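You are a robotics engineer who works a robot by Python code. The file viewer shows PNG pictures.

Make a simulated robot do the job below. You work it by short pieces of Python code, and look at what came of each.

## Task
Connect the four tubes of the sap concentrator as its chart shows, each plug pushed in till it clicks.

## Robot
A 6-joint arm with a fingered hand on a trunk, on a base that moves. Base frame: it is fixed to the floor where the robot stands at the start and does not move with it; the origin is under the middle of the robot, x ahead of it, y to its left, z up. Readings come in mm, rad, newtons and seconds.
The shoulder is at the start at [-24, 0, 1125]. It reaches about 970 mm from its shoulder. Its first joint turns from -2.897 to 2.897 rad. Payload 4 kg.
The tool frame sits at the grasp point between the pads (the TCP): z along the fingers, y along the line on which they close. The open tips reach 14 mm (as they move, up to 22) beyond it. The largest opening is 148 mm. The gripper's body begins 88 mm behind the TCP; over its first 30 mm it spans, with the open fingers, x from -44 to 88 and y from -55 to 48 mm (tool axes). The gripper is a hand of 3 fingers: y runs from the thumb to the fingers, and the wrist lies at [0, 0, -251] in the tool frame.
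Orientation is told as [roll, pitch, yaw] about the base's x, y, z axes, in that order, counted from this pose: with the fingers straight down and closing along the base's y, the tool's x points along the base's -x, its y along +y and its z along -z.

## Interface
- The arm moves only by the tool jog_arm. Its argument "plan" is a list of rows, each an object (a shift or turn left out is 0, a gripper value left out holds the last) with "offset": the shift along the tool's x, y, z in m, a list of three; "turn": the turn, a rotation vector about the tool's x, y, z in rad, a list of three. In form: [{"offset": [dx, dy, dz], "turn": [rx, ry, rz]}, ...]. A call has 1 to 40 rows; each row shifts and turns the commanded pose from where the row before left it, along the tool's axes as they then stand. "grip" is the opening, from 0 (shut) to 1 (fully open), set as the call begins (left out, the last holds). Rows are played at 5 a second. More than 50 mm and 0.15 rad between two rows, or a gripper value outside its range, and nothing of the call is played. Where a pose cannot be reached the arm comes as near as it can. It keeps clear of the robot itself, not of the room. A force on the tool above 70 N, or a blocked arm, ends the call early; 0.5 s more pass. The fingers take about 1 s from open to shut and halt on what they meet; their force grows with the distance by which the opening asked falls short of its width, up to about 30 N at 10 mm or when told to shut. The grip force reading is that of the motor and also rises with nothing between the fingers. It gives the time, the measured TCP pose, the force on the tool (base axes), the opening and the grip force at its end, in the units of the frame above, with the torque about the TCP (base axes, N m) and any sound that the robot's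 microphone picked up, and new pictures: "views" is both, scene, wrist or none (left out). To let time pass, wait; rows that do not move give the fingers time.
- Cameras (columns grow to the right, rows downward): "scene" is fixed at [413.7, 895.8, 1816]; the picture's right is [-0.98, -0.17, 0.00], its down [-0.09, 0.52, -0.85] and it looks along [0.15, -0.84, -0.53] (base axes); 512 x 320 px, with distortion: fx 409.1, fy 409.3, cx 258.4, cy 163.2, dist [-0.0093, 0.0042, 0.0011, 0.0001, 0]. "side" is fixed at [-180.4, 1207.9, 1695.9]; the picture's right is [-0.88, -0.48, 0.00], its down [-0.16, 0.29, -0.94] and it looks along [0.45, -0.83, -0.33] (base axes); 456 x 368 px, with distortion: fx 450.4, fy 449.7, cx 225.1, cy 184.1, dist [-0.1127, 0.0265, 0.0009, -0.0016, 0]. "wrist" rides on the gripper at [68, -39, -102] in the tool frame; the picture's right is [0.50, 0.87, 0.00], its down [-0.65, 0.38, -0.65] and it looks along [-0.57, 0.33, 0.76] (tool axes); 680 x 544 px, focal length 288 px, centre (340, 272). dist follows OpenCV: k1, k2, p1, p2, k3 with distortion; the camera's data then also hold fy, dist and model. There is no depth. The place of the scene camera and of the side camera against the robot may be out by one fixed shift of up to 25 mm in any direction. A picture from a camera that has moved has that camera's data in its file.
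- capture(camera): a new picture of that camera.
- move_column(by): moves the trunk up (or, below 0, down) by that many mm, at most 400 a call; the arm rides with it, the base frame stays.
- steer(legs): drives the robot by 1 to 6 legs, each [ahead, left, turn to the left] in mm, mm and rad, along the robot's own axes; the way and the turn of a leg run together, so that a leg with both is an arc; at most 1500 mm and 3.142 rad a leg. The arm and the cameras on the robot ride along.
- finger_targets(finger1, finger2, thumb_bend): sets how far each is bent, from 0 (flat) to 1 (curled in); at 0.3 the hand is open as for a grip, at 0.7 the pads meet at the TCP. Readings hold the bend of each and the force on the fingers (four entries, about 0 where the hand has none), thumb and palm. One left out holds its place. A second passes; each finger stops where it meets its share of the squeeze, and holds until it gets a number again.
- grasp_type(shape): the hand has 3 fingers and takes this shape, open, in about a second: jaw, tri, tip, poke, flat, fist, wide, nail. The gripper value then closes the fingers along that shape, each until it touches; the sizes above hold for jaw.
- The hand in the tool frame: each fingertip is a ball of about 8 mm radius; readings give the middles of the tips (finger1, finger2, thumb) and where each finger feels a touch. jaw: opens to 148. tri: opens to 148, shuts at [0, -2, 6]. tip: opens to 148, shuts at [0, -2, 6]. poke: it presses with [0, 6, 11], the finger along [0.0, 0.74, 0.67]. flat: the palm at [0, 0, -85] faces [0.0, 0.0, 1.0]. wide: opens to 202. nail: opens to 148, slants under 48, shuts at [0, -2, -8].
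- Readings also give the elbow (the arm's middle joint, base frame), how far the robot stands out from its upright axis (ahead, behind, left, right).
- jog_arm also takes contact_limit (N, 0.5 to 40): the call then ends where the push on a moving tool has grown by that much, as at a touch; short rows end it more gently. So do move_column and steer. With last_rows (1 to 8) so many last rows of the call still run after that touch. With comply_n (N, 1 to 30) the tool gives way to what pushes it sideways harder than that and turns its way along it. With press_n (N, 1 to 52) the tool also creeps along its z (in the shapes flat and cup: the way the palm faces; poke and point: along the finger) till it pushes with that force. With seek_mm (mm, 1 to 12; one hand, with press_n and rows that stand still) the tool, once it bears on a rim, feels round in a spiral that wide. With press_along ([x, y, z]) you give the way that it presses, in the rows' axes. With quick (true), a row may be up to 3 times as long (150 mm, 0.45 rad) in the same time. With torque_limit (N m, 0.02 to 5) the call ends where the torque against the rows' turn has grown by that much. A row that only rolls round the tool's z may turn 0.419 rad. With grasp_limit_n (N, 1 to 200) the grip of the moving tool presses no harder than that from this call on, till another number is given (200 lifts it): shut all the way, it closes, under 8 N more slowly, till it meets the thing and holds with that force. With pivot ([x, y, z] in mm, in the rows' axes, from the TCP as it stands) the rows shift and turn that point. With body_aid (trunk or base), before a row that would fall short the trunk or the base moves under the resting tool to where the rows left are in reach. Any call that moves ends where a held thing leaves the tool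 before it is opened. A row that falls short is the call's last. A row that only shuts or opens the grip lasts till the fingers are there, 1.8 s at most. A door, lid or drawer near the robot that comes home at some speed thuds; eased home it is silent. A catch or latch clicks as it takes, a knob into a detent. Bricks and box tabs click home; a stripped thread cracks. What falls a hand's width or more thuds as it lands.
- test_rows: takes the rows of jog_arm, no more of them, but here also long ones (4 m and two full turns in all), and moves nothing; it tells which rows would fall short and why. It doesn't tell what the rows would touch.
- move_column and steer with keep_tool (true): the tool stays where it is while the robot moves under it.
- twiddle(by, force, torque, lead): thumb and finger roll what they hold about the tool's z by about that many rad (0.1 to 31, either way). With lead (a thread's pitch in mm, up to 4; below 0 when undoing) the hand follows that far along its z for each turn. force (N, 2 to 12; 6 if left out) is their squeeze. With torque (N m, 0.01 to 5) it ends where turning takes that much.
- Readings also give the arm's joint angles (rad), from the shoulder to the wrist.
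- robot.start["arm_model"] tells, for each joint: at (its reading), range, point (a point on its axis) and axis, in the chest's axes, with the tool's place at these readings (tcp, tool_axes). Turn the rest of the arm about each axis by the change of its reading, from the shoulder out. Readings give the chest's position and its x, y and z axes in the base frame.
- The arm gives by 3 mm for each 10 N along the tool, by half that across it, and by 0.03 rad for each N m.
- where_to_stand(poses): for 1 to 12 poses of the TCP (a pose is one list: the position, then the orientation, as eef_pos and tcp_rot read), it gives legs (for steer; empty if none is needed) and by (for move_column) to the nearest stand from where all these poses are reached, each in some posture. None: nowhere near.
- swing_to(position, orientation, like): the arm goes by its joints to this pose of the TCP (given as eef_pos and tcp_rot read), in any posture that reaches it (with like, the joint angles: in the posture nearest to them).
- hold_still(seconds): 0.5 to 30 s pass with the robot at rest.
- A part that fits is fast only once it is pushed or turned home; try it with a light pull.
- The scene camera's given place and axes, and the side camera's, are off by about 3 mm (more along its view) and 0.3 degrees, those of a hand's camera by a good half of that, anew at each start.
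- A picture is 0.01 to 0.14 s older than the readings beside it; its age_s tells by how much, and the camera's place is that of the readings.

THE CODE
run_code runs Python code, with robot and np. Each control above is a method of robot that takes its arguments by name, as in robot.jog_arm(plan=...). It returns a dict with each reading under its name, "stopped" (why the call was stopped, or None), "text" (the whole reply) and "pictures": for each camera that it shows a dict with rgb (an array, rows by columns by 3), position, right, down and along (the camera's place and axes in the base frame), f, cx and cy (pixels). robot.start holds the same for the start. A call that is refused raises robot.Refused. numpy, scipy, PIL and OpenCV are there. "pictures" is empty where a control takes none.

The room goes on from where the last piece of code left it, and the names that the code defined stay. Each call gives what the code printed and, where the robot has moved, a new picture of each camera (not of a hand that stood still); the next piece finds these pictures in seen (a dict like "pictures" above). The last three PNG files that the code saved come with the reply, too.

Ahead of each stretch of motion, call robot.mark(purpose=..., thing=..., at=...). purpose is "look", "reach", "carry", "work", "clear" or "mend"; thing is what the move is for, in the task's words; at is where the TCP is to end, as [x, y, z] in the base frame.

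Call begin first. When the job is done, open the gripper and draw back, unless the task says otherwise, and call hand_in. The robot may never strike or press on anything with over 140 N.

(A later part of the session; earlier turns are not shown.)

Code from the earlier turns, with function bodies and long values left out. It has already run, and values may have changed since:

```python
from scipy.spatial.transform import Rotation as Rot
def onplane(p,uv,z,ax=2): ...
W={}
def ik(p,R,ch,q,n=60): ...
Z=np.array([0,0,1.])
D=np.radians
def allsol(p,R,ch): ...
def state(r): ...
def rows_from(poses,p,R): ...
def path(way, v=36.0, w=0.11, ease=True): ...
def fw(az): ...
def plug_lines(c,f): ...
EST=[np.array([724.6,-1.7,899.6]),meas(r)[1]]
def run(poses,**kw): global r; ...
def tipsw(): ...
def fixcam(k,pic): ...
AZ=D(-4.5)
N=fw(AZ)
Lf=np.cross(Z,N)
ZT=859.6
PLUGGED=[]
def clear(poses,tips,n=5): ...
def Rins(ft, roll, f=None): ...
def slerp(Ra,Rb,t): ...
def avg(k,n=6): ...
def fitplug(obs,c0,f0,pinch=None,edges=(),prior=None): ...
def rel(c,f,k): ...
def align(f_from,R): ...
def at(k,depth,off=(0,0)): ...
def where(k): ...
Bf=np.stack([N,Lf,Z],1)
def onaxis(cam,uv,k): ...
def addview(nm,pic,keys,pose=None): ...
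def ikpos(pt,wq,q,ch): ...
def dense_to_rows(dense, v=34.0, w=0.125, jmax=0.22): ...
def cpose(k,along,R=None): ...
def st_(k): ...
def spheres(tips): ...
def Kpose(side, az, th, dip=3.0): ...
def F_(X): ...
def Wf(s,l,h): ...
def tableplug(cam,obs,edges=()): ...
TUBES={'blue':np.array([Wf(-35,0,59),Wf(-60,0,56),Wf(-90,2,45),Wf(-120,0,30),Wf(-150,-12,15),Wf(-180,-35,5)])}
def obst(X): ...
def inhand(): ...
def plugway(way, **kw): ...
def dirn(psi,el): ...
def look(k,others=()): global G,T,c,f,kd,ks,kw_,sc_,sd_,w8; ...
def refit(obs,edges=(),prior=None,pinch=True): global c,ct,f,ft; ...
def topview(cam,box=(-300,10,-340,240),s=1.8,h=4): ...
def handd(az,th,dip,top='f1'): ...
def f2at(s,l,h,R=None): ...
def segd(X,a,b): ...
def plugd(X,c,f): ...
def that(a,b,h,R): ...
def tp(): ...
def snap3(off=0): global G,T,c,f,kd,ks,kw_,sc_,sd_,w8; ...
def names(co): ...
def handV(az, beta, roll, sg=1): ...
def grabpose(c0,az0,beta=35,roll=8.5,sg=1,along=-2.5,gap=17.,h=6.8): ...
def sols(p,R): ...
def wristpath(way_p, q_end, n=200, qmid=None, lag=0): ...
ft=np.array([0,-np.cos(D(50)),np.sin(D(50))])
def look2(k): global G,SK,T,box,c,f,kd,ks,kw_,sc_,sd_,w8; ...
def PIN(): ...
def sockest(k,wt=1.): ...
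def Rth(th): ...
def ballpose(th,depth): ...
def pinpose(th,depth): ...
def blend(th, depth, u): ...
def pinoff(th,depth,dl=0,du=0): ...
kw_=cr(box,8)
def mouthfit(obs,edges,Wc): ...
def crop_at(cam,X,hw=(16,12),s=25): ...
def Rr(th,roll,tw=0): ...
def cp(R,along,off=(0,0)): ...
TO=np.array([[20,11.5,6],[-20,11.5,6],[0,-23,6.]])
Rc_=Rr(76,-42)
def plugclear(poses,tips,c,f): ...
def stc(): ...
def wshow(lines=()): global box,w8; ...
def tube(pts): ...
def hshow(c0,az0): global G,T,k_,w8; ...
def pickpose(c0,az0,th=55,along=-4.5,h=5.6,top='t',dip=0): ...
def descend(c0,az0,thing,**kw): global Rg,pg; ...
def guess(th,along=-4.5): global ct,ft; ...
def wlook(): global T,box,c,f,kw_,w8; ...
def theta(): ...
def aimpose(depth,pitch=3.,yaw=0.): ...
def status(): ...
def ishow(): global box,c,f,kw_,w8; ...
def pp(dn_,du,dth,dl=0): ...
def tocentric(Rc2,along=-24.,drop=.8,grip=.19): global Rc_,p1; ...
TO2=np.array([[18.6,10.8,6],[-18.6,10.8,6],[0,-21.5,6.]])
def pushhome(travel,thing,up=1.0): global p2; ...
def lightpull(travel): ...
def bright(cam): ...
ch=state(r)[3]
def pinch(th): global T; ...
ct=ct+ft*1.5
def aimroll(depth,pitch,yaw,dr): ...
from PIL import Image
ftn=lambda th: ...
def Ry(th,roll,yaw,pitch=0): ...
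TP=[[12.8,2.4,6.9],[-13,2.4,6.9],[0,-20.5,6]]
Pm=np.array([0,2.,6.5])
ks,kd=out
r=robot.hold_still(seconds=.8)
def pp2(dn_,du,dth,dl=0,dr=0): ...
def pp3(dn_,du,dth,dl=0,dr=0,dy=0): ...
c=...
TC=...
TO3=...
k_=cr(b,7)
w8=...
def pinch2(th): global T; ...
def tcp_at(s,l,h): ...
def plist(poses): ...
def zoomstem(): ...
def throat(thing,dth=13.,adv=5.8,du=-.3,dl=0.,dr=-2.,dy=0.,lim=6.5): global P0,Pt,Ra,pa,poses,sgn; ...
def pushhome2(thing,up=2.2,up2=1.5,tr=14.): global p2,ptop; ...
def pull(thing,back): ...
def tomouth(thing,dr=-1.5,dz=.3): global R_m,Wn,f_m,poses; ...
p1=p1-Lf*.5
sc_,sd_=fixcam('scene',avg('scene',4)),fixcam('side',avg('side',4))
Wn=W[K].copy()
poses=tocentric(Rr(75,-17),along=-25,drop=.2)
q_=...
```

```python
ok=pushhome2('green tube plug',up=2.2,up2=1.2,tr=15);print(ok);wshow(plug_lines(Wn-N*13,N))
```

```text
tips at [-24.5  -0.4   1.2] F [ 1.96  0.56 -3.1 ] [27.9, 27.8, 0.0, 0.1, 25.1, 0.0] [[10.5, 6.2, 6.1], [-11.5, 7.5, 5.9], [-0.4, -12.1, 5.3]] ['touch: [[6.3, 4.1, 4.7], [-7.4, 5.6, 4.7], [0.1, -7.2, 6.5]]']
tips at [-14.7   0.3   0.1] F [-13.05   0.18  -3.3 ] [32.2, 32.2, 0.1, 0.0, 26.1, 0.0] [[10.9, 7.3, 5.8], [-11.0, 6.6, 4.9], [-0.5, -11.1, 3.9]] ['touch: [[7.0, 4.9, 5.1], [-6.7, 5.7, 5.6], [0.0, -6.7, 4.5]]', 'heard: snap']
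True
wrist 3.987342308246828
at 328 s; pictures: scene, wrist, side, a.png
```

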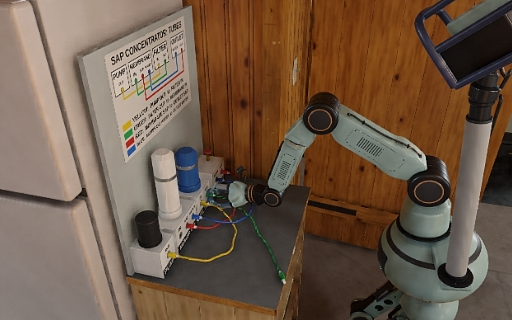

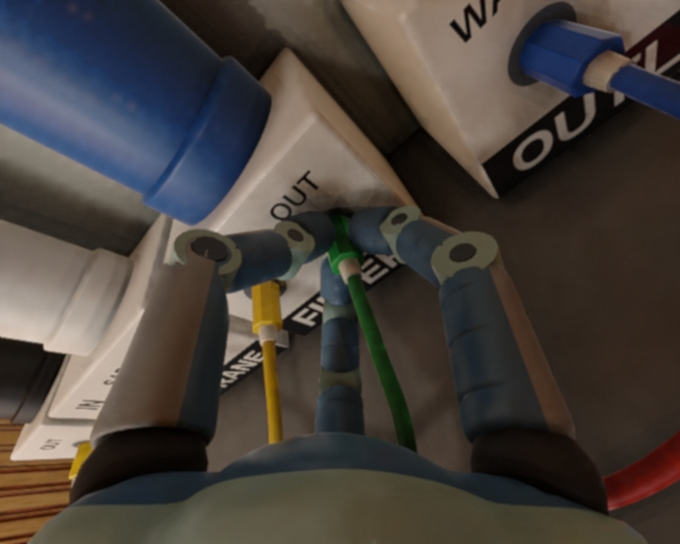

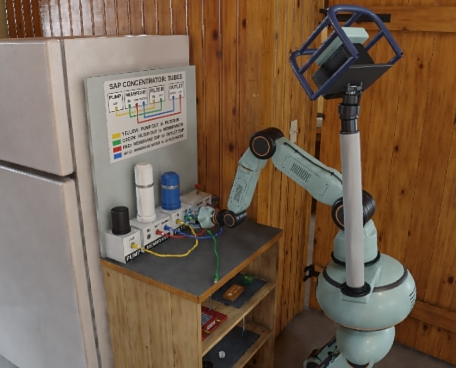

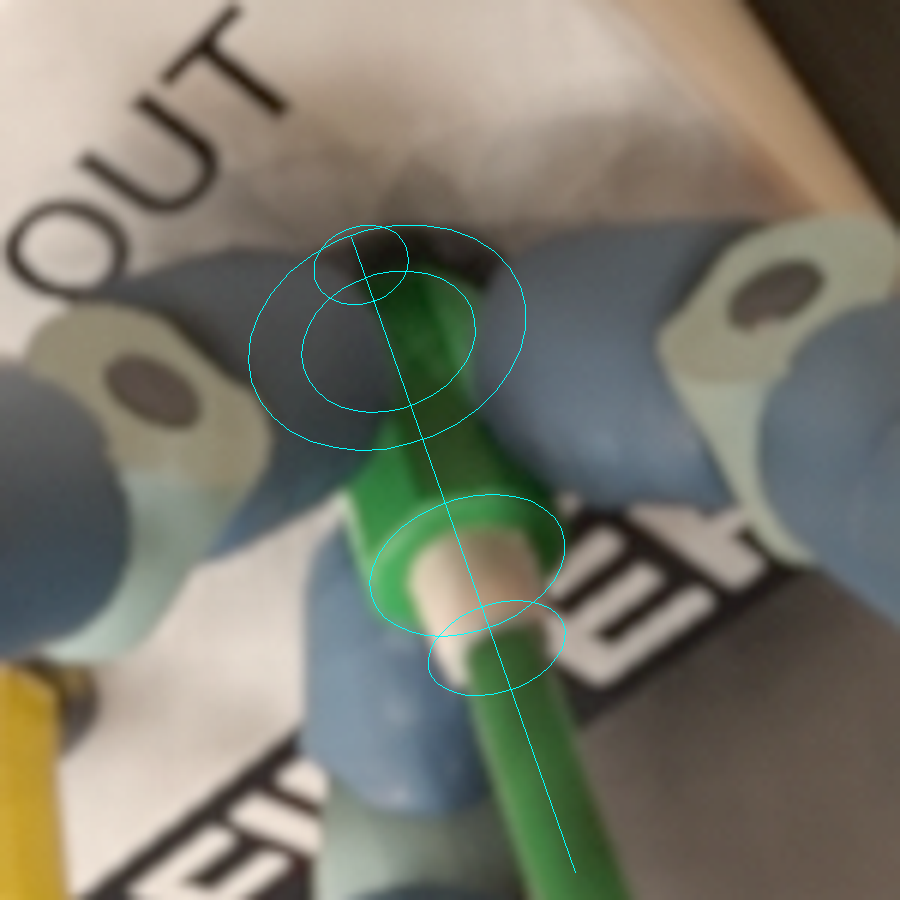

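```python
EST[0]=EST[0].copy();pull('green tube plug',9.6);PLUGGED.append('fout')
sc_,sd_=fixcam('scene',avg('scene',5)),fixcam('side',avg('side',5))
Image.fromarray(topview(sc_,(-400,-130,-150,250),2.4)).save('a.png');Image.fromarray(topview(sd_,(-400,-130,-150,250),2.4)).save('b.png')
for hd in(110,120):
    pg,Rg=pickpose(Wf(-343,140,7.4),AZ+D(hd),th=50,h=3.6,along=-4)
    print(hd,[x.round(2) for x in allsol(pg+Z*25,Rg,ch) if x[2]>0],clear([(pg,Rg)],TO,4))
for ro in(-10,-20,-30,-42):
    for th_,yaw,al in((44,0,-28),(57,0,-24),(74,0,-24)):
        R_=Ry(th_,ro,yaw);p_=W['min']+N*al-R_@(Pm if th_<65 else np.array([0,0,6.]))
        print(ro,th_,[x.round(2) for x in allsol(p_,R_,ch) if x[2]>0],clear([(p_,R_)],TP if th_<65 else TO2,4))
```

```text
tips at [-16.6   0.6   1. ] F [ 7.13 -1.34 -3.8 ] [30.2, 29.5, 0.1, 0.0, 24.3, 0.0] [[10.9, 7.3, 5.8], [-11.0, 6.6, 4.9], [-0.1, -12.7, 5.1]] ['touch: [[7.4, 3.8, 5.4], [-7.2, 3.9, 5.3], [0.6, -6.5, 5.8]]']
scene 0.7990885416666667
side 0.8131078375286042
110 [array([-0.05,  0.64,  1.97,  1.07,  1.01,  0.46]), array([-0.05,  0.64,  1.97, -2.07, -1.01, -2.68])] [('table', (-6.5, 'f2tip')), ('tube yel', (109.7, 'f1prox')), ('tube blue', (128.5, 'wrist')), ('tube red', (162.4, 'wrist'))]
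120 [array([-0.07,  0.69,  1.85,  0.92,  1.1 ,  0.49]), array([-0.07,  0.69,  1.85, -2.23, -1.1 , -2.65])] [('table', (-6.5, 'f2tip')), ('tube yel', (102.9, 'f1palm')), ('tube blue', (112.5, 'wrist')), ('tube red', (141.4, 'wrist'))]
-10 44 [array([-0.34,  0.76,  1.52, -1.49,  0.44, -1.49]), array([-0.34,  0.76,  1.52,  1.65, -0.44,  1.65])] [('box', (3.5, 'thtip')), ('plug msap', (11.1, 'f1dip')), ('tube red', (17.6, 'f1dip')), ('tube yel', (23.3, 'f2pip'))]
-10 57 [array([-0.35,  0.78,  1.65,  0.97, -0.59,  2.33]), array([-0.35,  0.78,  1.65, -2.18,  0.59, -0.81])] [('box', (3.5, 'thtip')), ('plug msap', (5.7, 'f1mid')), ('tube red', (12.4, 'f1mid')), ('tube yel', (20.9, 'f2pip'))]
-10 74 [array([-0.35,  0.88,  1.73, -2.56,  0.97, -0.45]), array([-0.35,  0.88,  1.73,  0.58, -0.97,  2.7 ])] [('tube red', (-1.6, 'f1pip')), ('plug msap', (0.5, 'f1mid')), ('box', (9.4, 'thtip')), ('tube yel', (14.5, 'f2prox'))]
-20 44 [array([-0.39,  0.81,  1.45, -1.43,  0.61, -1.64]), array([-0.39,  0.81,  1.45,  1.71, -0.61,  1.5 ])] [('box', (3.5, 'thtip')), ('plug msap', (14.5, 'f1dip')), ('tube yel', (18.7, 'f2pip')), ('tube red', (20.9, 'f1dip'))]
-20 57 [array([-0.39,  0.82,  1.6 ,  1.12, -0.68,  2.06]), array([-0.39,  0.82,  1.6 , -2.02,  0.68, -1.08])] [('box', (3.5, 'thtip')), ('plug msap', (10.2, 'f1mid')), ('tube red', (17.4, 'f1mid')), ('tube yel', (20.0, 'f2prox'))]
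-20 74 [array([-0.37,  0.9 ,  1.71, -2.48,  0.99, -0.66]), array([-0.37,  0.9 ,  1.71,  0.66, -0.99,  2.48])] [('plug msap', (-0.5, 'f1mid')), ('tube red', (2.1, 'f1pip')), ('box', (9.4, 'thtip')), ('tube yel', (12.5, 'f2root'))]
-30 44 [array([-0.44,  0.86,  1.38, -1.42,  0.77, -1.76]), array([-0.44,  0.86,  1.38,  1.72, -0.77,  1.38])] [('box', (3.5, 'thtip')), ('tube yel', (17.0, 'f2pip')), ('plug msap', (18.4, 'f1dip')), ('tube red', (24.8, 'f1dip'))]
-30 57 [array([-0.43,  0.86,  1.55,  1.22, -0.79,  1.85]), array([-0.43,  0.86,  1.55, -1.92,  0.79, -1.29])] [('box', (3.5, 'thtip')), ('plug msap', (15.2, 'f1dip')), ('tube yel', (15.3, 'f2prox')), ('tube red', (21.0, 'f1dip'))]
-30 74 [array([-0.39,  0.92,  1.68, -2.42,  1.03, -0.86]), array([-0.39,  0.92,  1.68,  0.72, -1.03,  2.28])] [('plug msap', (1.7, 'f1mid')), ('tube red', (6.7, 'f1mid')), ('tube yel', (9.2, 'f2root')), ('box', (9.4, 'thtip'))]
-42 44 [array([-0.48,  0.95,  1.29, -1.44,  0.95, -1.88]), array([-0.48,  0.95,  1.29,  1.7 , -0.95,  1.26])] [('box', (3.5, 'thtip')), ('tube yel', (9.8, 'f2prox')), ('plug msap', (23.4, 'f1dip')), ('tube red', (29.5, 'f1tip'))]
-42 57 [array([-0.46,  0.92,  1.48,  1.29, -0.92,  1.64]), array([-0.46,  0.92,  1.48, -1.86,  0.92, -1.5 ])] [('box', (3.5, 'thtip')), ('tube yel', (11.2, 'f2root')), ('plug msap', (19.9, 'f1dip')), ('table', (24.7, 'f2pip'))]
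-42 74 [array([-0.41,  0.95,  1.65, -2.36,  1.08, -1.09]), array([-0.41,  0.95,  1.65,  0.78, -1.08,  2.05])] [('plug msap', (5.7, 'f1dip')), ('tube yel', (6.9, 'f2root')), ('table', (7.9, 'f2pip')), ('box', (9.4, 'thtip'))]
at 329 s; pictures: scene, wrist, side, a.png, b.png
```

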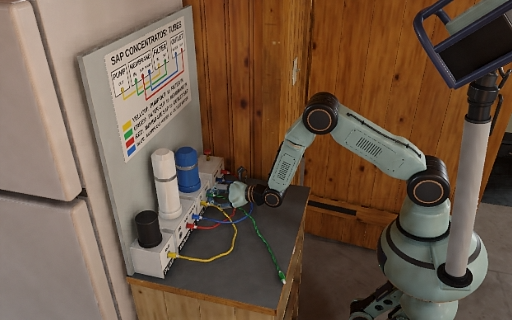

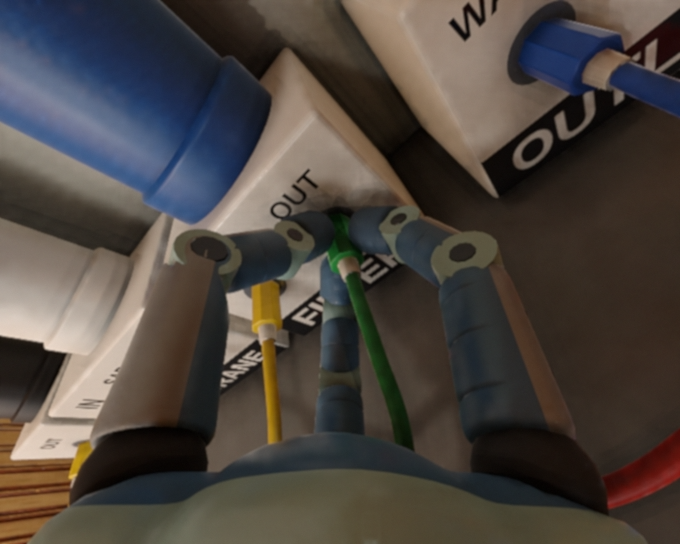

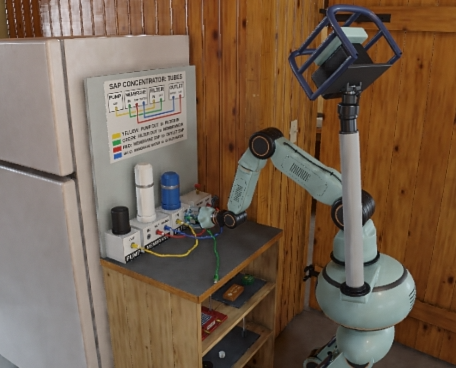

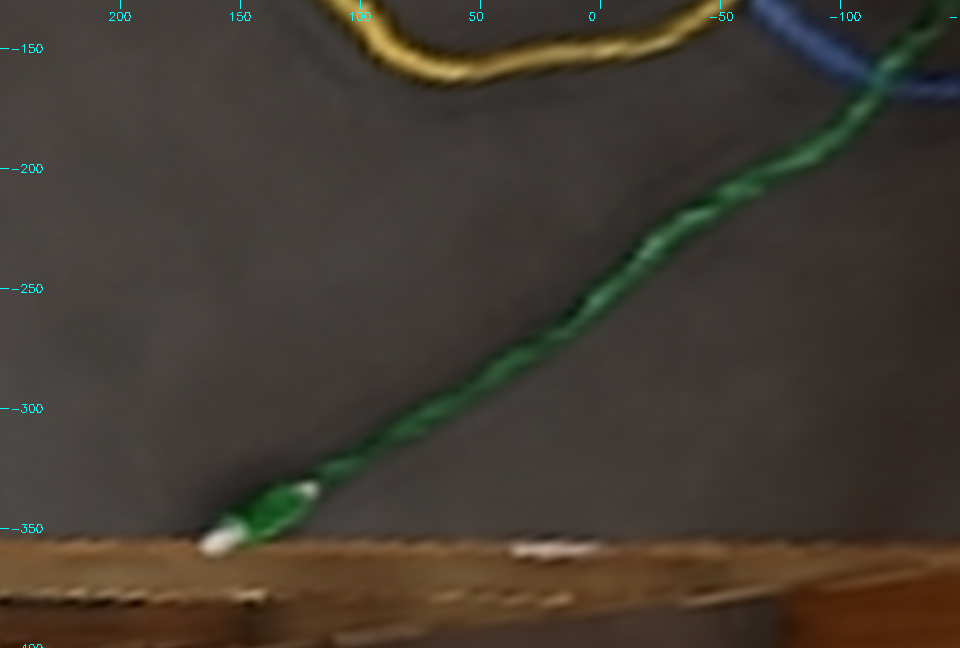

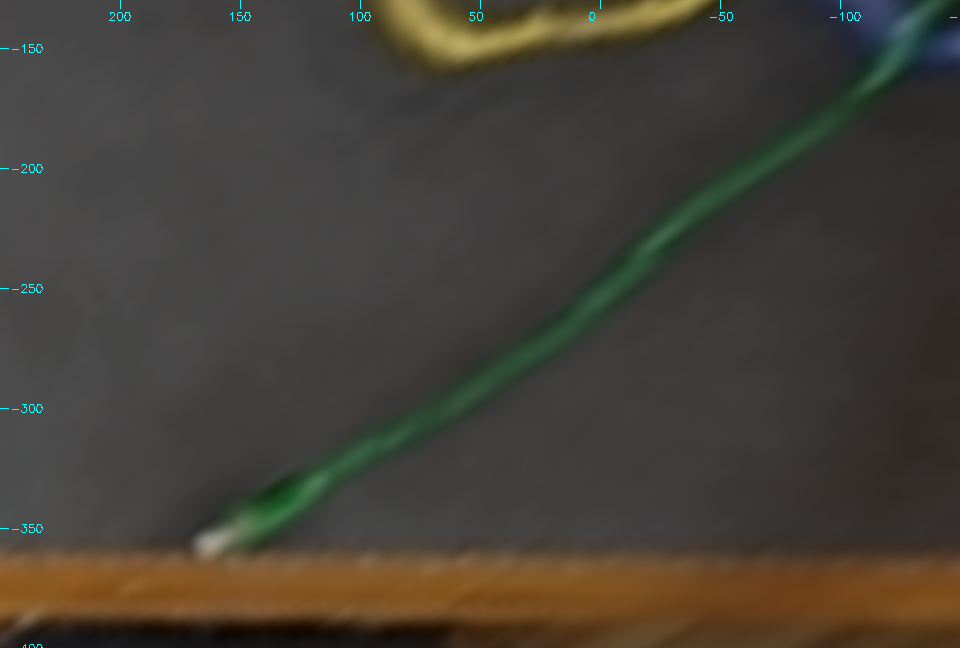

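```python
TUBES['green']=tube([(-34,-134.5,59),(-100,-130,54),(-172,-88,32),(-215,-35,14),(-258,8,5),(-295,55,4),(-322,103,5)])
c0=Wf(-344,140,7.4);az0=AZ+D(120)
pg,Rg=pickpose(c0,az0,th=50,h=3.6,along=-4);ph=pg+Z*26
qe=[x for x in allsol(ph,Rg,ch) if x[4]>0 and x[2]>0][0];qn=np.array(state(r)[2]);print(qn.round(2),qe.round(2))
pa=EST[0].copy();up_=-Rc_[:,1];up_=up_-N*(up_@N)
dense=wristpath(([pa,pa-N*15+up_*10,pa-N*38+up_*38-Lf*6,Wf(-165,-50,110),Wf(-300,95,68),ph],[0,.07,.17,.5,.83,1]),qe[3:],qmid=[(.07,qn[3:]+[.01,.05,-.02])])
poses=dense_to_rows(dense,v=40,w=.13);print(len(poses),np.linalg.norm(poses[-1][0]-ph),Rot.from_matrix(poses[-1][1].T@Rg).magnitude())
for p_,R_ in poses: print(F_(p_+R_@[0,0,6]).round(0),'tilt %.0f'%np.degrees(np.arccos(-R_[2,2])),clear([(p_,R_)],TO3,3))
print(np.array([d[2] for d in dense[::20]]).round(2))
print(robot.test_rows(plan=rows_from(poses,*EST))['text'])
```

```text
[ 0.1   0.84  1.88  0.07 -1.03  2.83] [-0.07  0.69  1.85  0.92  1.1   0.49]
23 1.0249393323814554e-06 0.0017915106196731685
[ -31. -131.   69.] tilt 73 [('plug fout', (4.2, 'f1tip')), ('tube yel', (5.7, 'f2pip')), ('tube green', (8.7, 'f1tip'))]
[ -48. -130.   89.] tilt 70 [('plug fout', (8.9, 'f2tip')), ('tube green', (12.8, 'f2tip')), ('tube yel', (15.1, 'f2pip'))]
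[ -73. -123.  100.] tilt 64 [('tube green', (23.4, 'f2tip')), ('tube yel', (32.1, 'f2dip')), ('plug fout', (33.0, 'f2tip'))]
[ -96. -108.  103.] tilt 59 [('tube green', (34.6, 'f2tip')), ('tube yel', (36.3, 'f2tip')), ('tube blue', (41.4, 'f2pip'))]
[-118.  -89.  105.] tilt 54 [('tube green', (43.2, 'f1tip')), ('tube yel', (43.4, 'f2tip')), ('tube blue', (44.2, 'f2dip'))]
[-138.  -71.  106.] tilt 49 [('tube blue', (42.2, 'f2tip')), ('tube green', (52.0, 'f2tip')), ('tube yel', (54.0, 'f2tip'))]
[-157.  -54.  106.] tilt 44 [('tube blue', (46.5, 'f2tip')), ('tube green', (57.5, 'f2tip')), ('tube yel', (64.9, 'f2tip'))]
[-175.  -37.  104.] tilt 40 [('tube blue', (59.2, 'f2tip')), ('tube green', (61.2, 'f2tip')), ('tube yel', (74.7, 'f2tip'))]
[-193.  -18.  101.] tilt 36 [('tube green', (63.4, 'f2tip')), ('tube blue', (65.8, 'f1tip')), ('table', (77.9, 'f2tip'))]
[-211.    1.   96.] tilt 32 [('tube green', (64.4, 'f2tip')), ('tube blue', (73.5, 'f1tip')), ('table', (74.5, 'f2tip'))]
[-228.   19.   91.] tilt 28 [('tube green', (63.2, 'f2tip')), ('table', (70.6, 'f2tip')), ('tube blue', (85.9, 'f1tip'))]
[-244.   37.   85.] tilt 25 [('tube green', (59.1, 'f2tip')), ('table', (66.3, 'f2tip')), ('tube yel', (92.6, 'f1tip'))]
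[-259.   54.   79.] tilt 22 [('tube green', (54.7, 'f2tip')), ('table', (61.9, 'f2tip')), ('tube yel', (96.2, 'f1tip'))]
[-273.   69.   74.] tilt 20 [('tube green', (50.0, 'f2tip')), ('table', (57.4, 'f2tip')), ('tube yel', (100.5, 'f1tip'))]
[-286.   83.   68.] tilt 20 [('tube green', (45.4, 'f2tip')), ('table', (53.0, 'f2tip')), ('tube yel', (105.6, 'f1tip'))]
[-298.   95.   63.] tilt 21 [('tube green', (41.2, 'f2tip')), ('table', (48.8, 'f2tip')), ('tube yel', (108.9, 'f1dip'))]
[-308.  105.   59.] tilt 24 [('tube green', (37.4, 'f2tip')), ('table', (44.6, 'f2tip')), ('tube yel', (108.1, 'f1pip'))]
[-317.  114.   54.] tilt 28 [('tube green', (33.8, 'f2tip')), ('table', (38.9, 'f1tip')), ('tube yel', (106.2, 'f1pip'))]
[-325.  122.   50.] tilt 33 [('tube green', (31.8, 'f2tip')), ('table', (33.2, 'f1tip')), ('tube yel', (106.1, 'f1pip'))]
[-332.  129.   46.] tilt 38 [('table', (27.9, 'f1tip')), ('tube green', (30.0, 'f1tip')), ('tube yel', (107.3, 'f1pip'))]
[-338.  135.   41.] tilt 44 [('table', (23.1, 'f1tip')), ('tube green', (31.0, 'f1tip')), ('tube yel', (109.5, 'f1pip'))]
[-343.  139.   39.] tilt 48 [('table', (20.1, 'f1tip')), ('tube green', (33.0, 'f1dip')), ('tube yel', (111.7, 'f1pip'))]
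[-344.  141.   37.] tilt 50 [('table', (18.7, 'f2tip')), ('tube green', (33.0, 'f1dip')), ('tube yel', (112.9, 'f1pip'))]
[[ 0.1   0.83  1.89  0.06 -1.04  2.83]
 [ 0.09  0.73  1.98  0.09 -0.94  2.79]
 [ 0.08  0.61  2.07  0.13 -0.81  2.71]
 [ 0.04  0.51  2.13  0.18 -0.66  2.59]
 [-0.01  0.42  2.17  0.25 -0.49  2.42]
 [-0.06  0.34  2.2   0.32 -0.29  2.2 ]
 [-0.11  0.29  2.2   0.42 -0.06  1.95]
 [-0.16  0.29  2.16  0.52  0.19  1.64]
 [-0.18  0.36  2.08  0.64  0.47  1.3 ]
 [-0.14  0.49  1.97  0.78  0.78  0.91]]
every row is in reach
fingertips at the last pose, as now bent (base frame): [[521.0, 23.0, 892.0], [501.0, 13.0, 893.0], [506.0, 28.0, 907.0]]
at 329 s; pictures: scene, wrist, side
```

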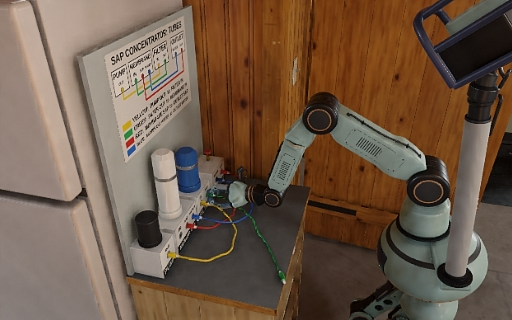

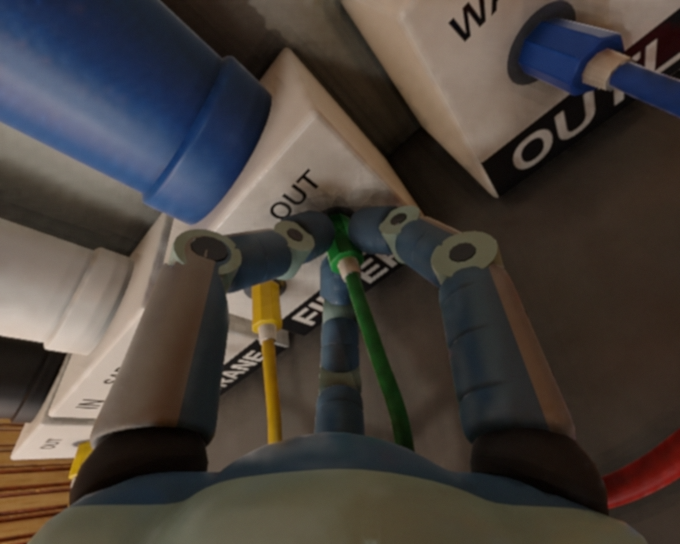

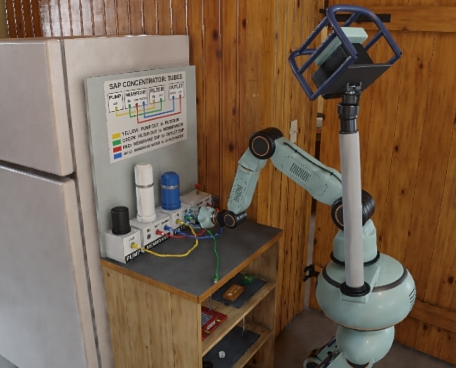

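```python
robot.mark(purpose='clear',thing='green tube plug',at=[float(x) for x in poses[1][0]])
run([(pa+N*2,Rc_),(pa+N*2-Z*.5,Rc_),(pa-N*2+up_*.5-Lf*.5,Rc_),(poses[0][0]-Lf*1.5,poses[0][1]),(poses[1][0]-Lf*1.5,poses[1][1])],grip=.21);tp()
if np.linalg.norm(r['wrist_force'])<2.5 and not r['stopped']:
    robot.mark(purpose='reach',thing='green tube plug',at=[float(x) for x in ph])
    run(poses[2:]);tp();hshow(c0,az0);print(np.round(state(r)[2],2))
```

```text
[[-51.9, -154.0, 84.4], [-53.5, -113.9, 71.0], [-41.5, -122.5, 109.2]] [-0.6, 0.1, -0.4] [0.62, 0.61, 0.61] [0.0, 0.1, 0.0, 0.0, 0.1, 0.1] [[21.3, 12.0, 6.2], [-21.0, 12.1, 6.0], [-0.3, -23.3, 4.8]] []
[[-322.1, 142.8, 28.1], [-358.7, 122.3, 30.3], [-351.6, 150.7, 56.1]] [0.6, 0.7, 0.0] [0.62, 0.62, 0.61] [0.1, 0.1, 0.1, 0.1, 0.0, 0.0] [[21.3, 12.0, 6.2], [-20.7, 10.0, 5.2], [-0.3, -23.3, 4.8]] []
[-0.07  0.69  1.85  0.91  1.1   0.49]
at 335 s; pictures: scene, wrist, side, a.png
```

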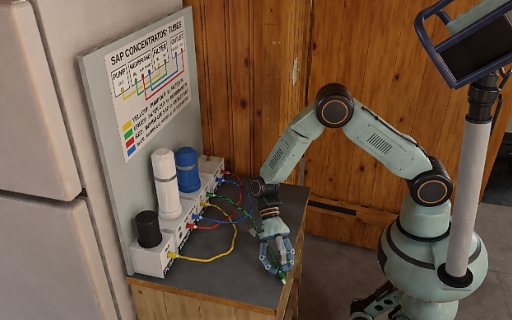

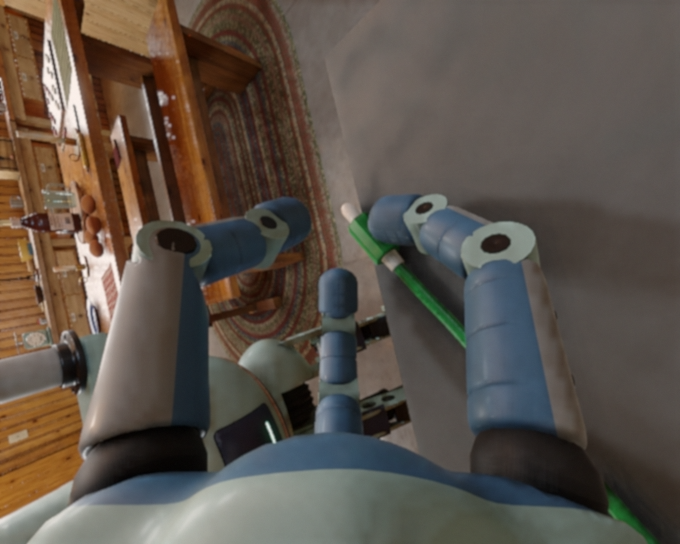

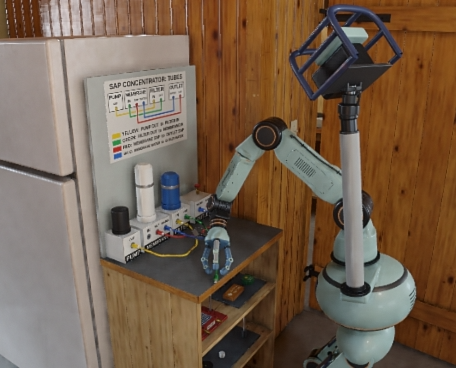

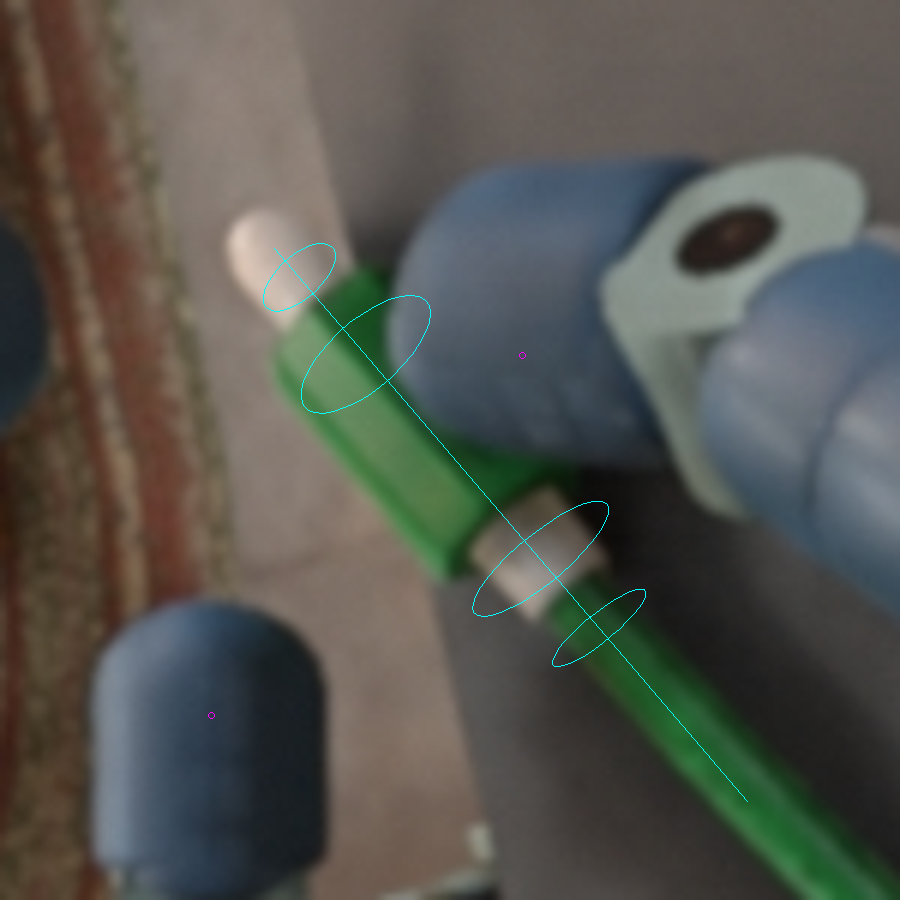

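```python
c0,az0=tableplug(w8,[(k_(274,254),'ball'),(k_(512,520),'rear'),(k_(575,597),'collar')],[(k_(275,378),7.7),(k_(445,580),7.7),(k_(580,470),7.7)])
for uv in((300,60),(350,250),(435,590),(495,880)): print(F_(onplane(w8,k_(*uv),ZT)).round(1))
c1=c0+N*23+Lf*8;az1=az0-D(7)
pA,RA=pickpose(c0,az0,th=50,h=13,along=-4.5);pB,RB=pickpose(c1,az1,th=50,h=12,along=-4.5)
pB=pB+np.cross(fw(az1),Z)*2.2
print([F_(pA+RA@np.array(t)).round(0) for t in([18,10.3,6],[-18,10.3,6])],[F_(pB+RB@np.array(t)).round(0) for t in([18,10.3,6],[-18,10.3,6])])
```

```text
plug [-346.09  143.49    7.4 ] heading off the panel normal 120.8 res [-0.18 -0.23  0.15  0.95 -0.31 -0.46 -0.05  0.07 -0.23 -0.26]
[-355.1  182.7    0. ]
[-354.7  163.1    0. ]
[-354.4  128.8    0. ]
[-355.6  100.1    0. ]
[array([-327.,  147.,   13.]), array([-358.,  129.,   13.])] [array([-302.,  154.,   12.]), array([-335.,  139.,   12.])]
at 335 s; pictures: none, as the robot has not moved
```

```python
poses=path([tuple(EST),(pA+Z*7,RA),(pA,RA)],v=8,w=.05,ease=False)
robot.mark(purpose='reach',thing='green tube plug',at=[float(x) for x in pA])
run(poses+[poses[-1]],grip=.17);tp()
if np.linalg.norm(r['wrist_force'])<3:
    poses=path([tuple(EST),(pB,RB)],v=6,w=.05)
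    robot.mark(purpose='carry',thing='green tube plug',at=[float(x) for x in pB])
    run(poses);tp()
hshow(c1,az1)
```

```text
[[-331.9, 144.7, 16.7], [-354.7, 131.6, 16.9], [-351.5, 151.4, 35.4]] [-0.3, 0.3, 0.5] [0.67, 0.67, 0.64] [0.0, 0.1, 0.0, 0.0, 0.0, 0.1] [[13.0, 7.8, 4.4], [-13.3, 7.4, 4.6], [-0.3, -16.7, 4.5]] []
[[-302.1, 153.7, 12.3], [-334.4, 138.6, 12.6], [-326.6, 164.4, 36.8]] [0.0, -0.3, 0.5] [0.63, 0.63, 0.63] [0.0, 0.1, 0.0, 0.0, 0.1, 0.0] [[17.6, 9.5, 6.3], [-18.1, 9.8, 5.6], [-0.5, -21.9, 5.7]] []
at 338 s; pictures: scene, wrist, side, a.png
```

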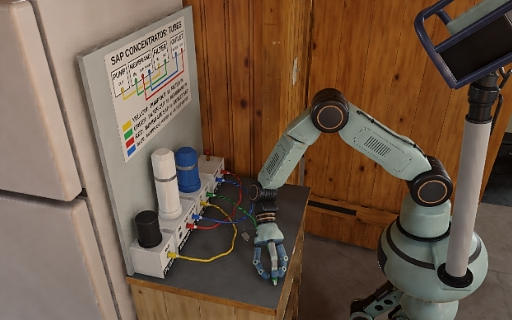

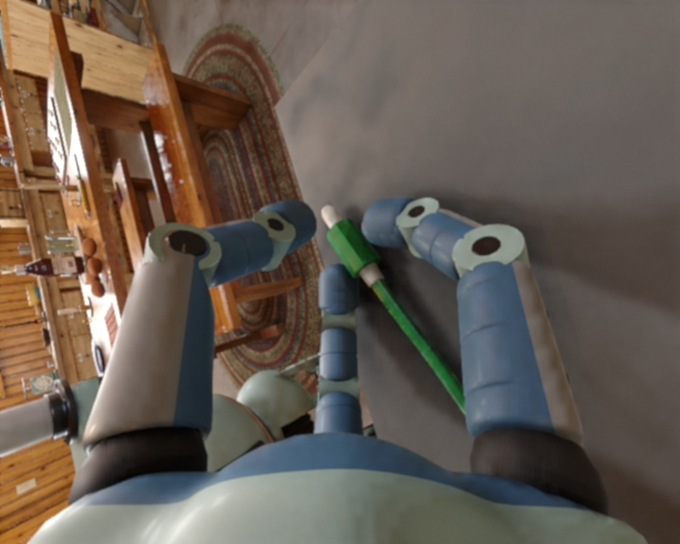

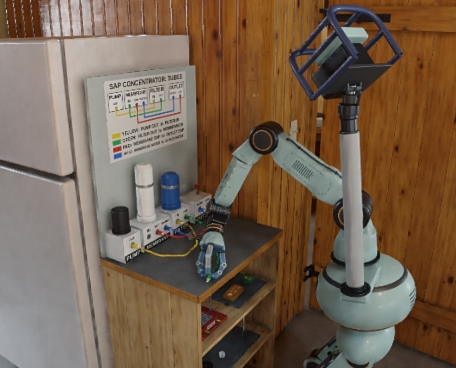

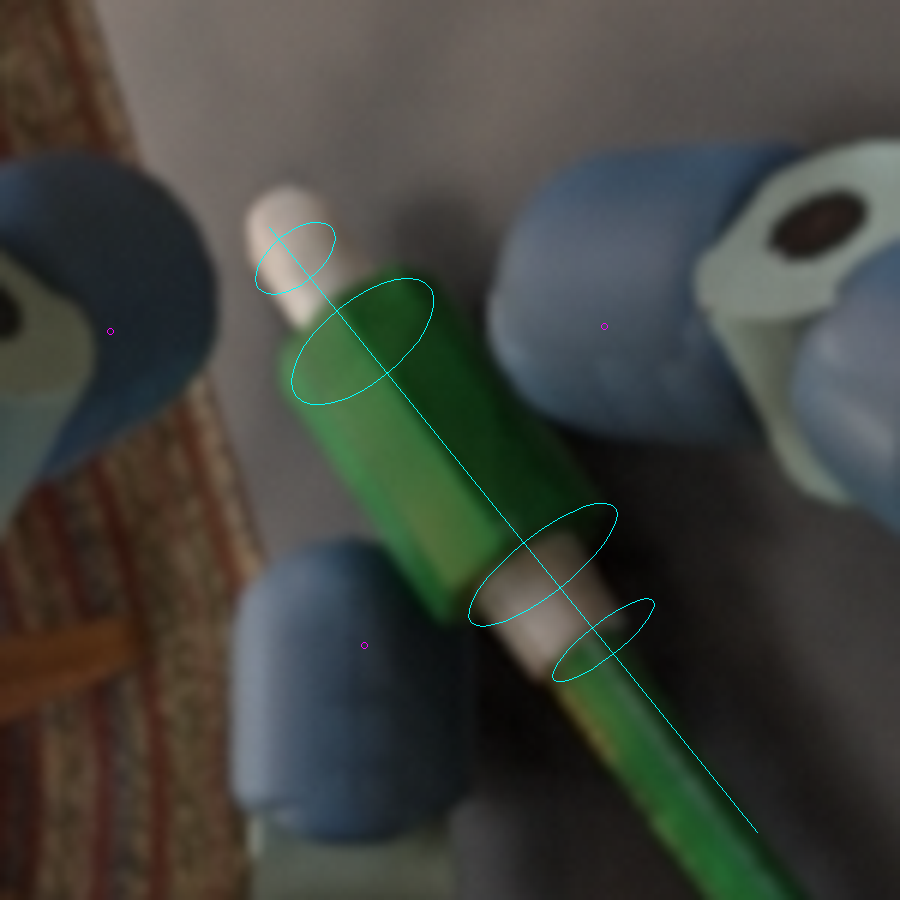

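```python
c0,az0=tableplug(w8,[(k_(293,235),'ball'),(k_(523,562),'rear'),(k_(585,655),'collar')],[(k_(280,378),7.7),(k_(440,618),7.7),(k_(440,295),7.7),(k_(600,505),7.7)])
pg,Rg=pickpose(c0,az0,th=50,h=3.8,along=-4.5);print((pg-EST[0])@Bf)
robot.mark(purpose='reach',thing='green tube plug',at=[float(x) for x in pg])
pa,Ra=EST
run([(pa+(pg-pa)*[.6,.6,.3],slerp(Ra,Rg,.6)),(pa+(pg-pa)*[1,1,.72],Rg),(pg,Rg),(pg,Rg)]);EST[:]=[pg,Rg];tp();T=tipsw()
print('along',(T-c0)@fw(az0),'across',(T-c0)@np.cross(fw(az0),Z))
```

```text
plug [-324.2   152.39    7.4 ] heading off the panel normal 109.8 res [ 0.11  0.96  0.03  0.82 -0.76 -1.12  0.01  0.46 -0.75  0.49  0.25]
[-3.59  0.1  -8.24]
[[-304.4, 152.1, 8.6], [-337.4, 139.9, 8.7], [-328.5, 163.5, 30.5]] [1.5, 0.0, 11.6] [0.64, 0.65, 0.63] [6.0, 4.8, 0.1, 0.1, 0.1, 0.0] [[18.3, 7.0, 5.4], [-16.9, 7.1, 5.0], [-0.5, -21.9, 5.7]] ['touch: [[21.4, 14.2, 10.7], [-19.7, 13.9, 9.1], -]']
along [-6.98 -7.26 11.88] across [ 18.52 -16.68  -0.29]
at 340 s; pictures: scene, wrist, side
```

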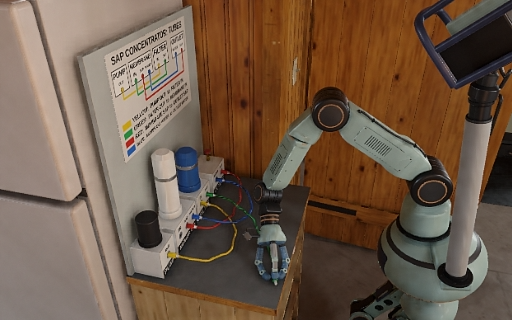

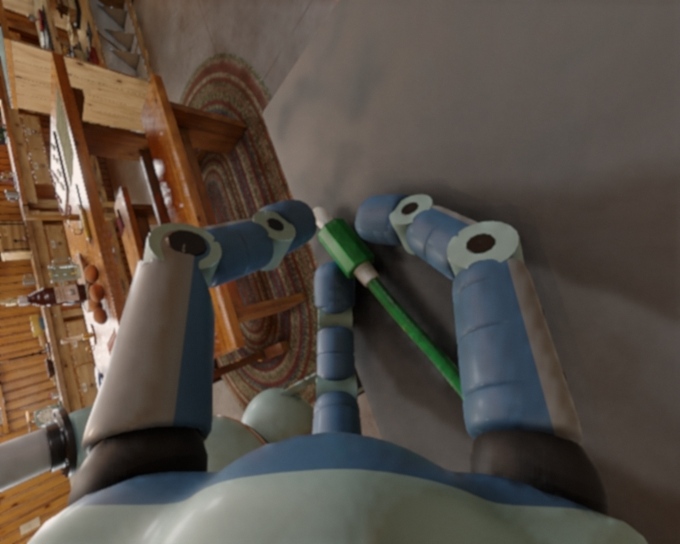

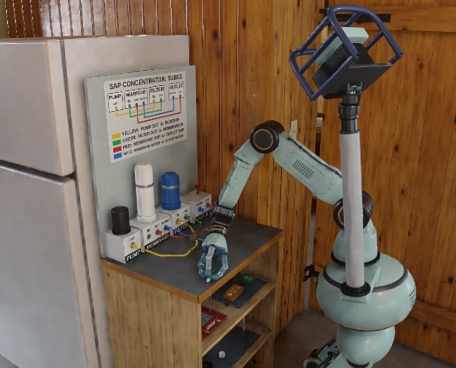

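```python
pinch2(50)
```

```text
[[-309.8, 153.3, 9.1], [-336.5, 144.0, 8.5], [-329.1, 163.6, 30.4]] [-0.1, -1.7, 7.8] [0.66, 0.66, 0.63] [7.6, 7.8, 0.0, 0.0, 0.0, 0.0] [[14.2, 4.8, 6.9], [-14.1, 5.1, 7.5], [-0.5, -21.9, 5.7]] ['mean force: [0.75, -2.21, 8.69]', 'touch: [[10.2, 5.8, 11.8], [-9.7, 6.4, 11.2], -]']
[[-311.2, 157.6, 7.7], [-336.3, 146.9, 8.5], [-329.3, 165.6, 27.3]] [-0.6, 0.3, 0.8] [0.67, 0.67, 0.63] [9.4, 9.4, 0.0, 0.0, 0.0, 0.1] [[13.9, 1.9, 7.9], [-13.4, 2.3, 6.3], [-0.5, -21.9, 5.7]] ['mean force: [0.05, -0.86, 2.58]', 'touch: [[8.2, 1.9, 7.5], [-8.8, 2.8, 7.1], -]']
wrist 5.624365628604383
at 342 s; pictures: scene, wrist, side, a.png
```

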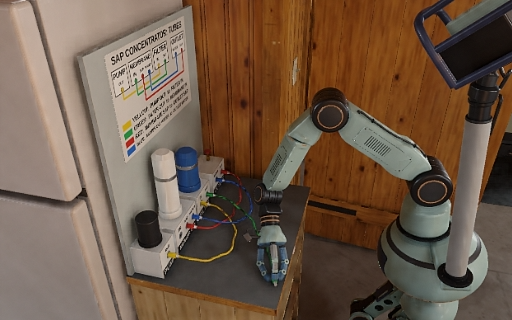

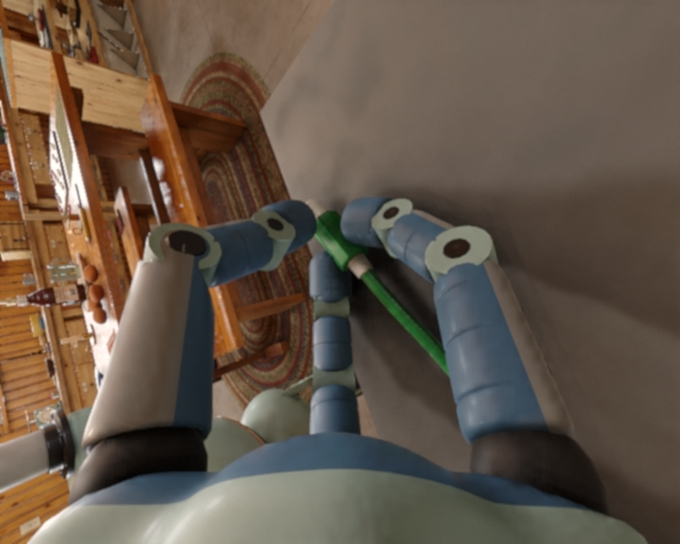

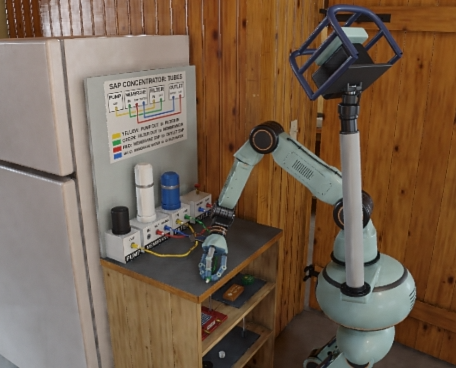

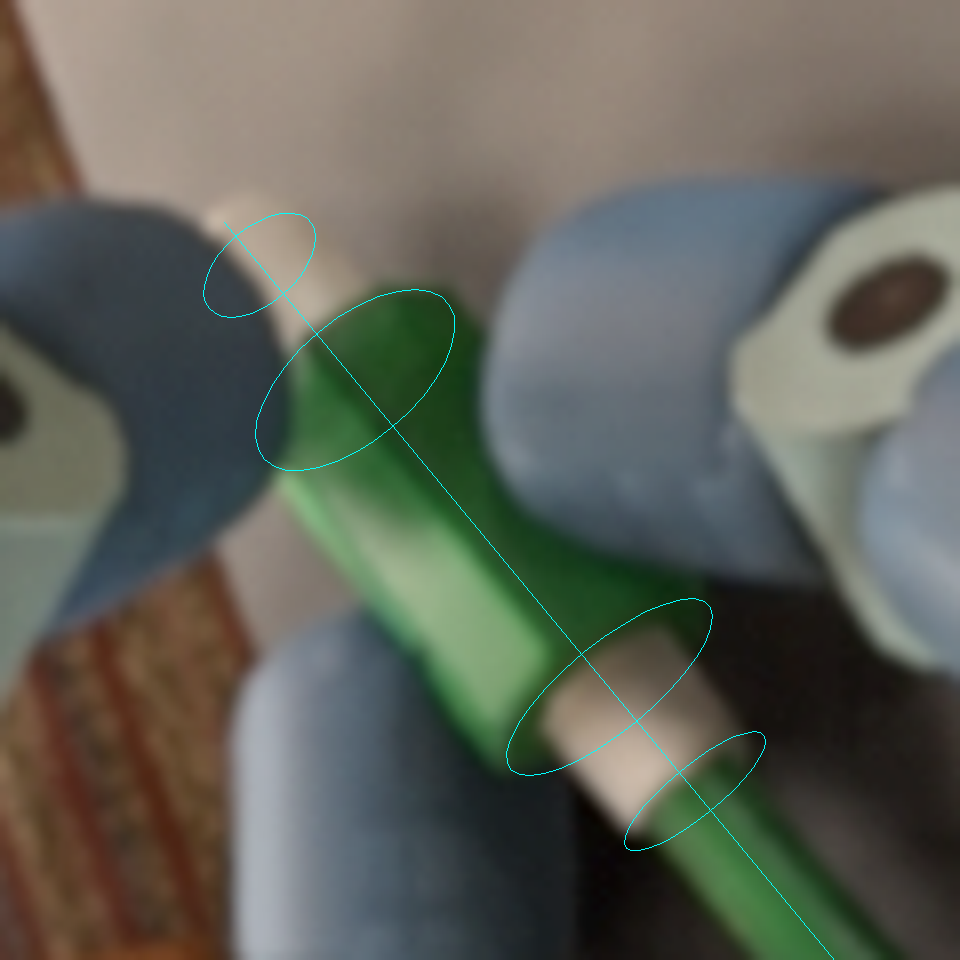

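```python
refit([(w8,kw_(258,245),'ball',1.1),(w8,kw_(603,672),'rear',1.),(w8,kw_(688,790),'collar',1.)],
      edges=[(w8,kw_(280,490),7.7,.3),(w8,kw_(490,765),7.7,.3),(w8,kw_(705,585),7.7,.3),(w8,kw_(465,305),7.7,.3)],prior=(2,.06))
print(F_(c),theta());K='min';Wn=W[K].copy()
TUBES['green']=tube([(-34,-134.5,59),(-100,-130,54),(-172,-88,32)])
Rg_=Rins(ft,D(-12),dirn(3,0));pe=Wn-N*4.2-dirn(3,0)*9-Rg_@(ct+23.8*ft)+Z*.5
qn=np.array(state(r)[2]);print(qn.round(2))
S_=[x for x in allsol(pe,Rg_,ch) if x[2]>0];print([x.round(2) for x in S_])
pa=EST[0];way=([pa,Wf(-310,157,36),Wf(-245,172,68),Wf(-165,158,84),Wf(-95,122,78),pe],[0,.1,.33,.58,.81,1])
for qe in S_:
    dense=wristpath(way,qe[3:]);poses=dense_to_rows(dense,v=26,w=.11);print(qe.round(2),len(poses));plist(poses[1::2])
```

```text
plug [528.68  37.82 868.91] az 104.4 el 2.1 sd [0.68 0.41 0.87] [1.07 1.53] res [-0.4   0.49 -0.34  0.82 -0.1  -0.44  0.12  0.44  0.29 -0.39  0.61 -0.23 -0.15  0.07  0.04  0.42  0.16  0.25 -0.02]
tool [ 0.28 -1.42 11.04] [ 0.01 -0.67  0.74] along [-5.11 -5.5 ] off-chord -0.3
[-325.64  157.22    9.31] 47.93729427747162
[-0.07  0.73  1.88  1.09  1.    0.47]
[array([-0.35,  0.73,  1.64,  1.29, -0.47,  1.94]), array([-0.35,  0.73,  1.64, -1.86,  0.47, -1.2 ])]
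[-0.35  0.73  1.64  1.29 -0.47  1.94] 20
[-317.  163.   23.] yaw 104 pitch -3 roll 0 [('table', (14.0, 'f1tip')), ('tube yel', (98.2, 'f1pip'))]
[-288.  172.   43.] yaw 94 pitch -9 roll -1 [('table', (34.9, 'f1tip')), ('tube yel', (92.8, 'f1pip'))]
[-249.  179.   58.] yaw 82 pitch -13 roll -5 [('table', (49.7, 'f2tip')), ('tube yel', (85.8, 'f1pip'))]
[-212.  177.   68.] yaw 70 pitch -15 roll -7 [('table', (59.1, 'f2tip')), ('tube yel', (74.7, 'f1dip'))]
[-175.  168.   75.] yaw 57 pitch -15 roll -10 [('tube yel', (53.5, 'f1tip')), ('table', (65.3, 'f2tip'))]
[-141.  155.   75.] yaw 44 pitch -14 roll -12 [('tube yel', (38.0, 'f1tip')), ('table', (65.3, 'f2tip'))]
[-109.  136.   73.] yaw 32 pitch -11 roll -13 [('tube yel', (27.0, 'f2tip')), ('plug pump', (58.3, 'thtip'))]
[-78. 119.  69.] yaw 20 pitch -8 roll -14 [('tube yel', (29.9, 'f2dip')), ('plug msap', (45.8, 'f1dip'))]
[-51. 105.  64.] yaw 9 pitch -3 roll -14 [('plug msap', (21.7, 'f1dip')), ('tube yel', (23.9, 'f2pip'))]
[-37.  99.  60.] yaw 3 pitch 0 roll -13 [('plug msap', (10.8, 'f1dip')), ('tube red', (17.9, 'f1dip'))]
[-0.35  0.73  1.64 -1.86  0.47 -1.2 ] 46
[-324.  159.   13.] yaw 114 pitch -0 roll -3 [('table', (4.1, 'f2tip')), ('tube yel', (97.3, 'f1prox'))]
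[-320.  161.   21.] yaw 124 pitch -5 roll -9 [('table', (10.7, 'f2tip')), ('tube yel', (103.2, 'f1prox'))]
[-315.  164.   28.] yaw 133 pitch -11 roll -14 [('table', (16.8, 'f2tip')), ('tube yel', (111.5, 'f1pip'))]
[-307.  165.   33.] yaw 142 pitch -17 roll -17 [('table', (22.6, 'f2tip')), ('tube yel', (119.9, 'f1pip'))]
[-298.  168.   39.] yaw 151 pitch -24 roll -18 [('table', (28.6, 'f2tip')), ('tube yel', (114.0, 'f2pip'))]
[-286.  170.   44.] yaw 161 pitch -31 roll -18 [('table', (34.7, 'f2tip')), ('tube yel', (102.4, 'f2pip'))]
[-272.  171.   49.] yaw 172 pitch -38 roll -15 [('table', (40.8, 'f2tip')), ('tube yel', (95.2, 'f2pip'))]
[-258.  173.   54.] yaw -175 pitch -44 roll -12 [('table', (46.7, 'f2tip')), ('tube yel', (91.9, 'f2pip'))]
[-244.  173.   58.] yaw -160 pitch -48 roll -7 [('table', (52.1, 'f2tip')), ('tube yel', (90.0, 'f2mid'))]
[-229.  172.   62.] yaw -143 pitch -51 roll -1 [('table', (56.2, 'f1tip')), ('tube yel', (84.3, 'f2dip'))]
[-214.  169.   66.] yaw -124 pitch -51 roll 5 [('table', (58.7, 'f1tip')), ('tube yel', (77.0, 'f2tip'))]
[-197.  165.   69.] yaw -106 pitch -49 roll 11 [('table', (60.8, 'f1tip')), ('tube yel', (66.7, 'f2tip'))]
[-181.  161.   72.] yaw -91 pitch -45 roll 17 [('tube yel', (57.4, 'f2tip')), ('table', (62.2, 'f1tip'))]
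[-165.  156.   74.] yaw -78 pitch -39 roll 21 [('tube yel', (48.6, 'f2tip')), ('table', (62.5, 'f1tip'))]
[-148.  150.   74.] yaw -67 pitch -32 roll 23 [('tube yel', (40.6, 'f2tip')), ('table', (61.8, 'f1tip'))]
[-132.  143.   74.] yaw -57 pitch -25 roll 23 [('tube yel', (34.8, 'f2tip')), ('table', (60.9, 'f1tip'))]
[-116.  134.   73.] yaw -48 pitch -19 roll 22 [('tube yel', (32.4, 'f2tip')), ('table', (59.9, 'f1tip'))]
[-100.  125.   72.] yaw -39 pitch -13 roll 18 [('tube yel', (34.1, 'f2tip')), ('plug pump', (54.7, 'f2dip'))]
[-85. 118.  70.] yaw -30 pitch -8 roll 13 [('tube yel', (31.9, 'f2dip')), ('plug pump', (49.1, 'f2dip'))]
[-71. 112.  68.] yaw -21 pitch -4 roll 6 [('tube yel', (29.0, 'f2mid')), ('plug msap', (44.5, 'f1tip'))]
[-57. 106.  66.] yaw -12 pitch -2 roll -1 [('tube yel', (23.9, 'f2pip')), ('plug msap', (30.7, 'f1tip'))]
[-44. 101.  62.] yaw -2 pitch -0 roll -9 [('plug msap', (18.0, 'f1dip')), ('tube yel', (20.1, 'f2pip'))]
[-37.  99.  60.] yaw 3 pitch 0 roll -13 [('plug msap', (10.8, 'f1dip')), ('tube red', (17.9, 'f1dip'))]
at 342 s; pictures: none, as the robot has not moved
```

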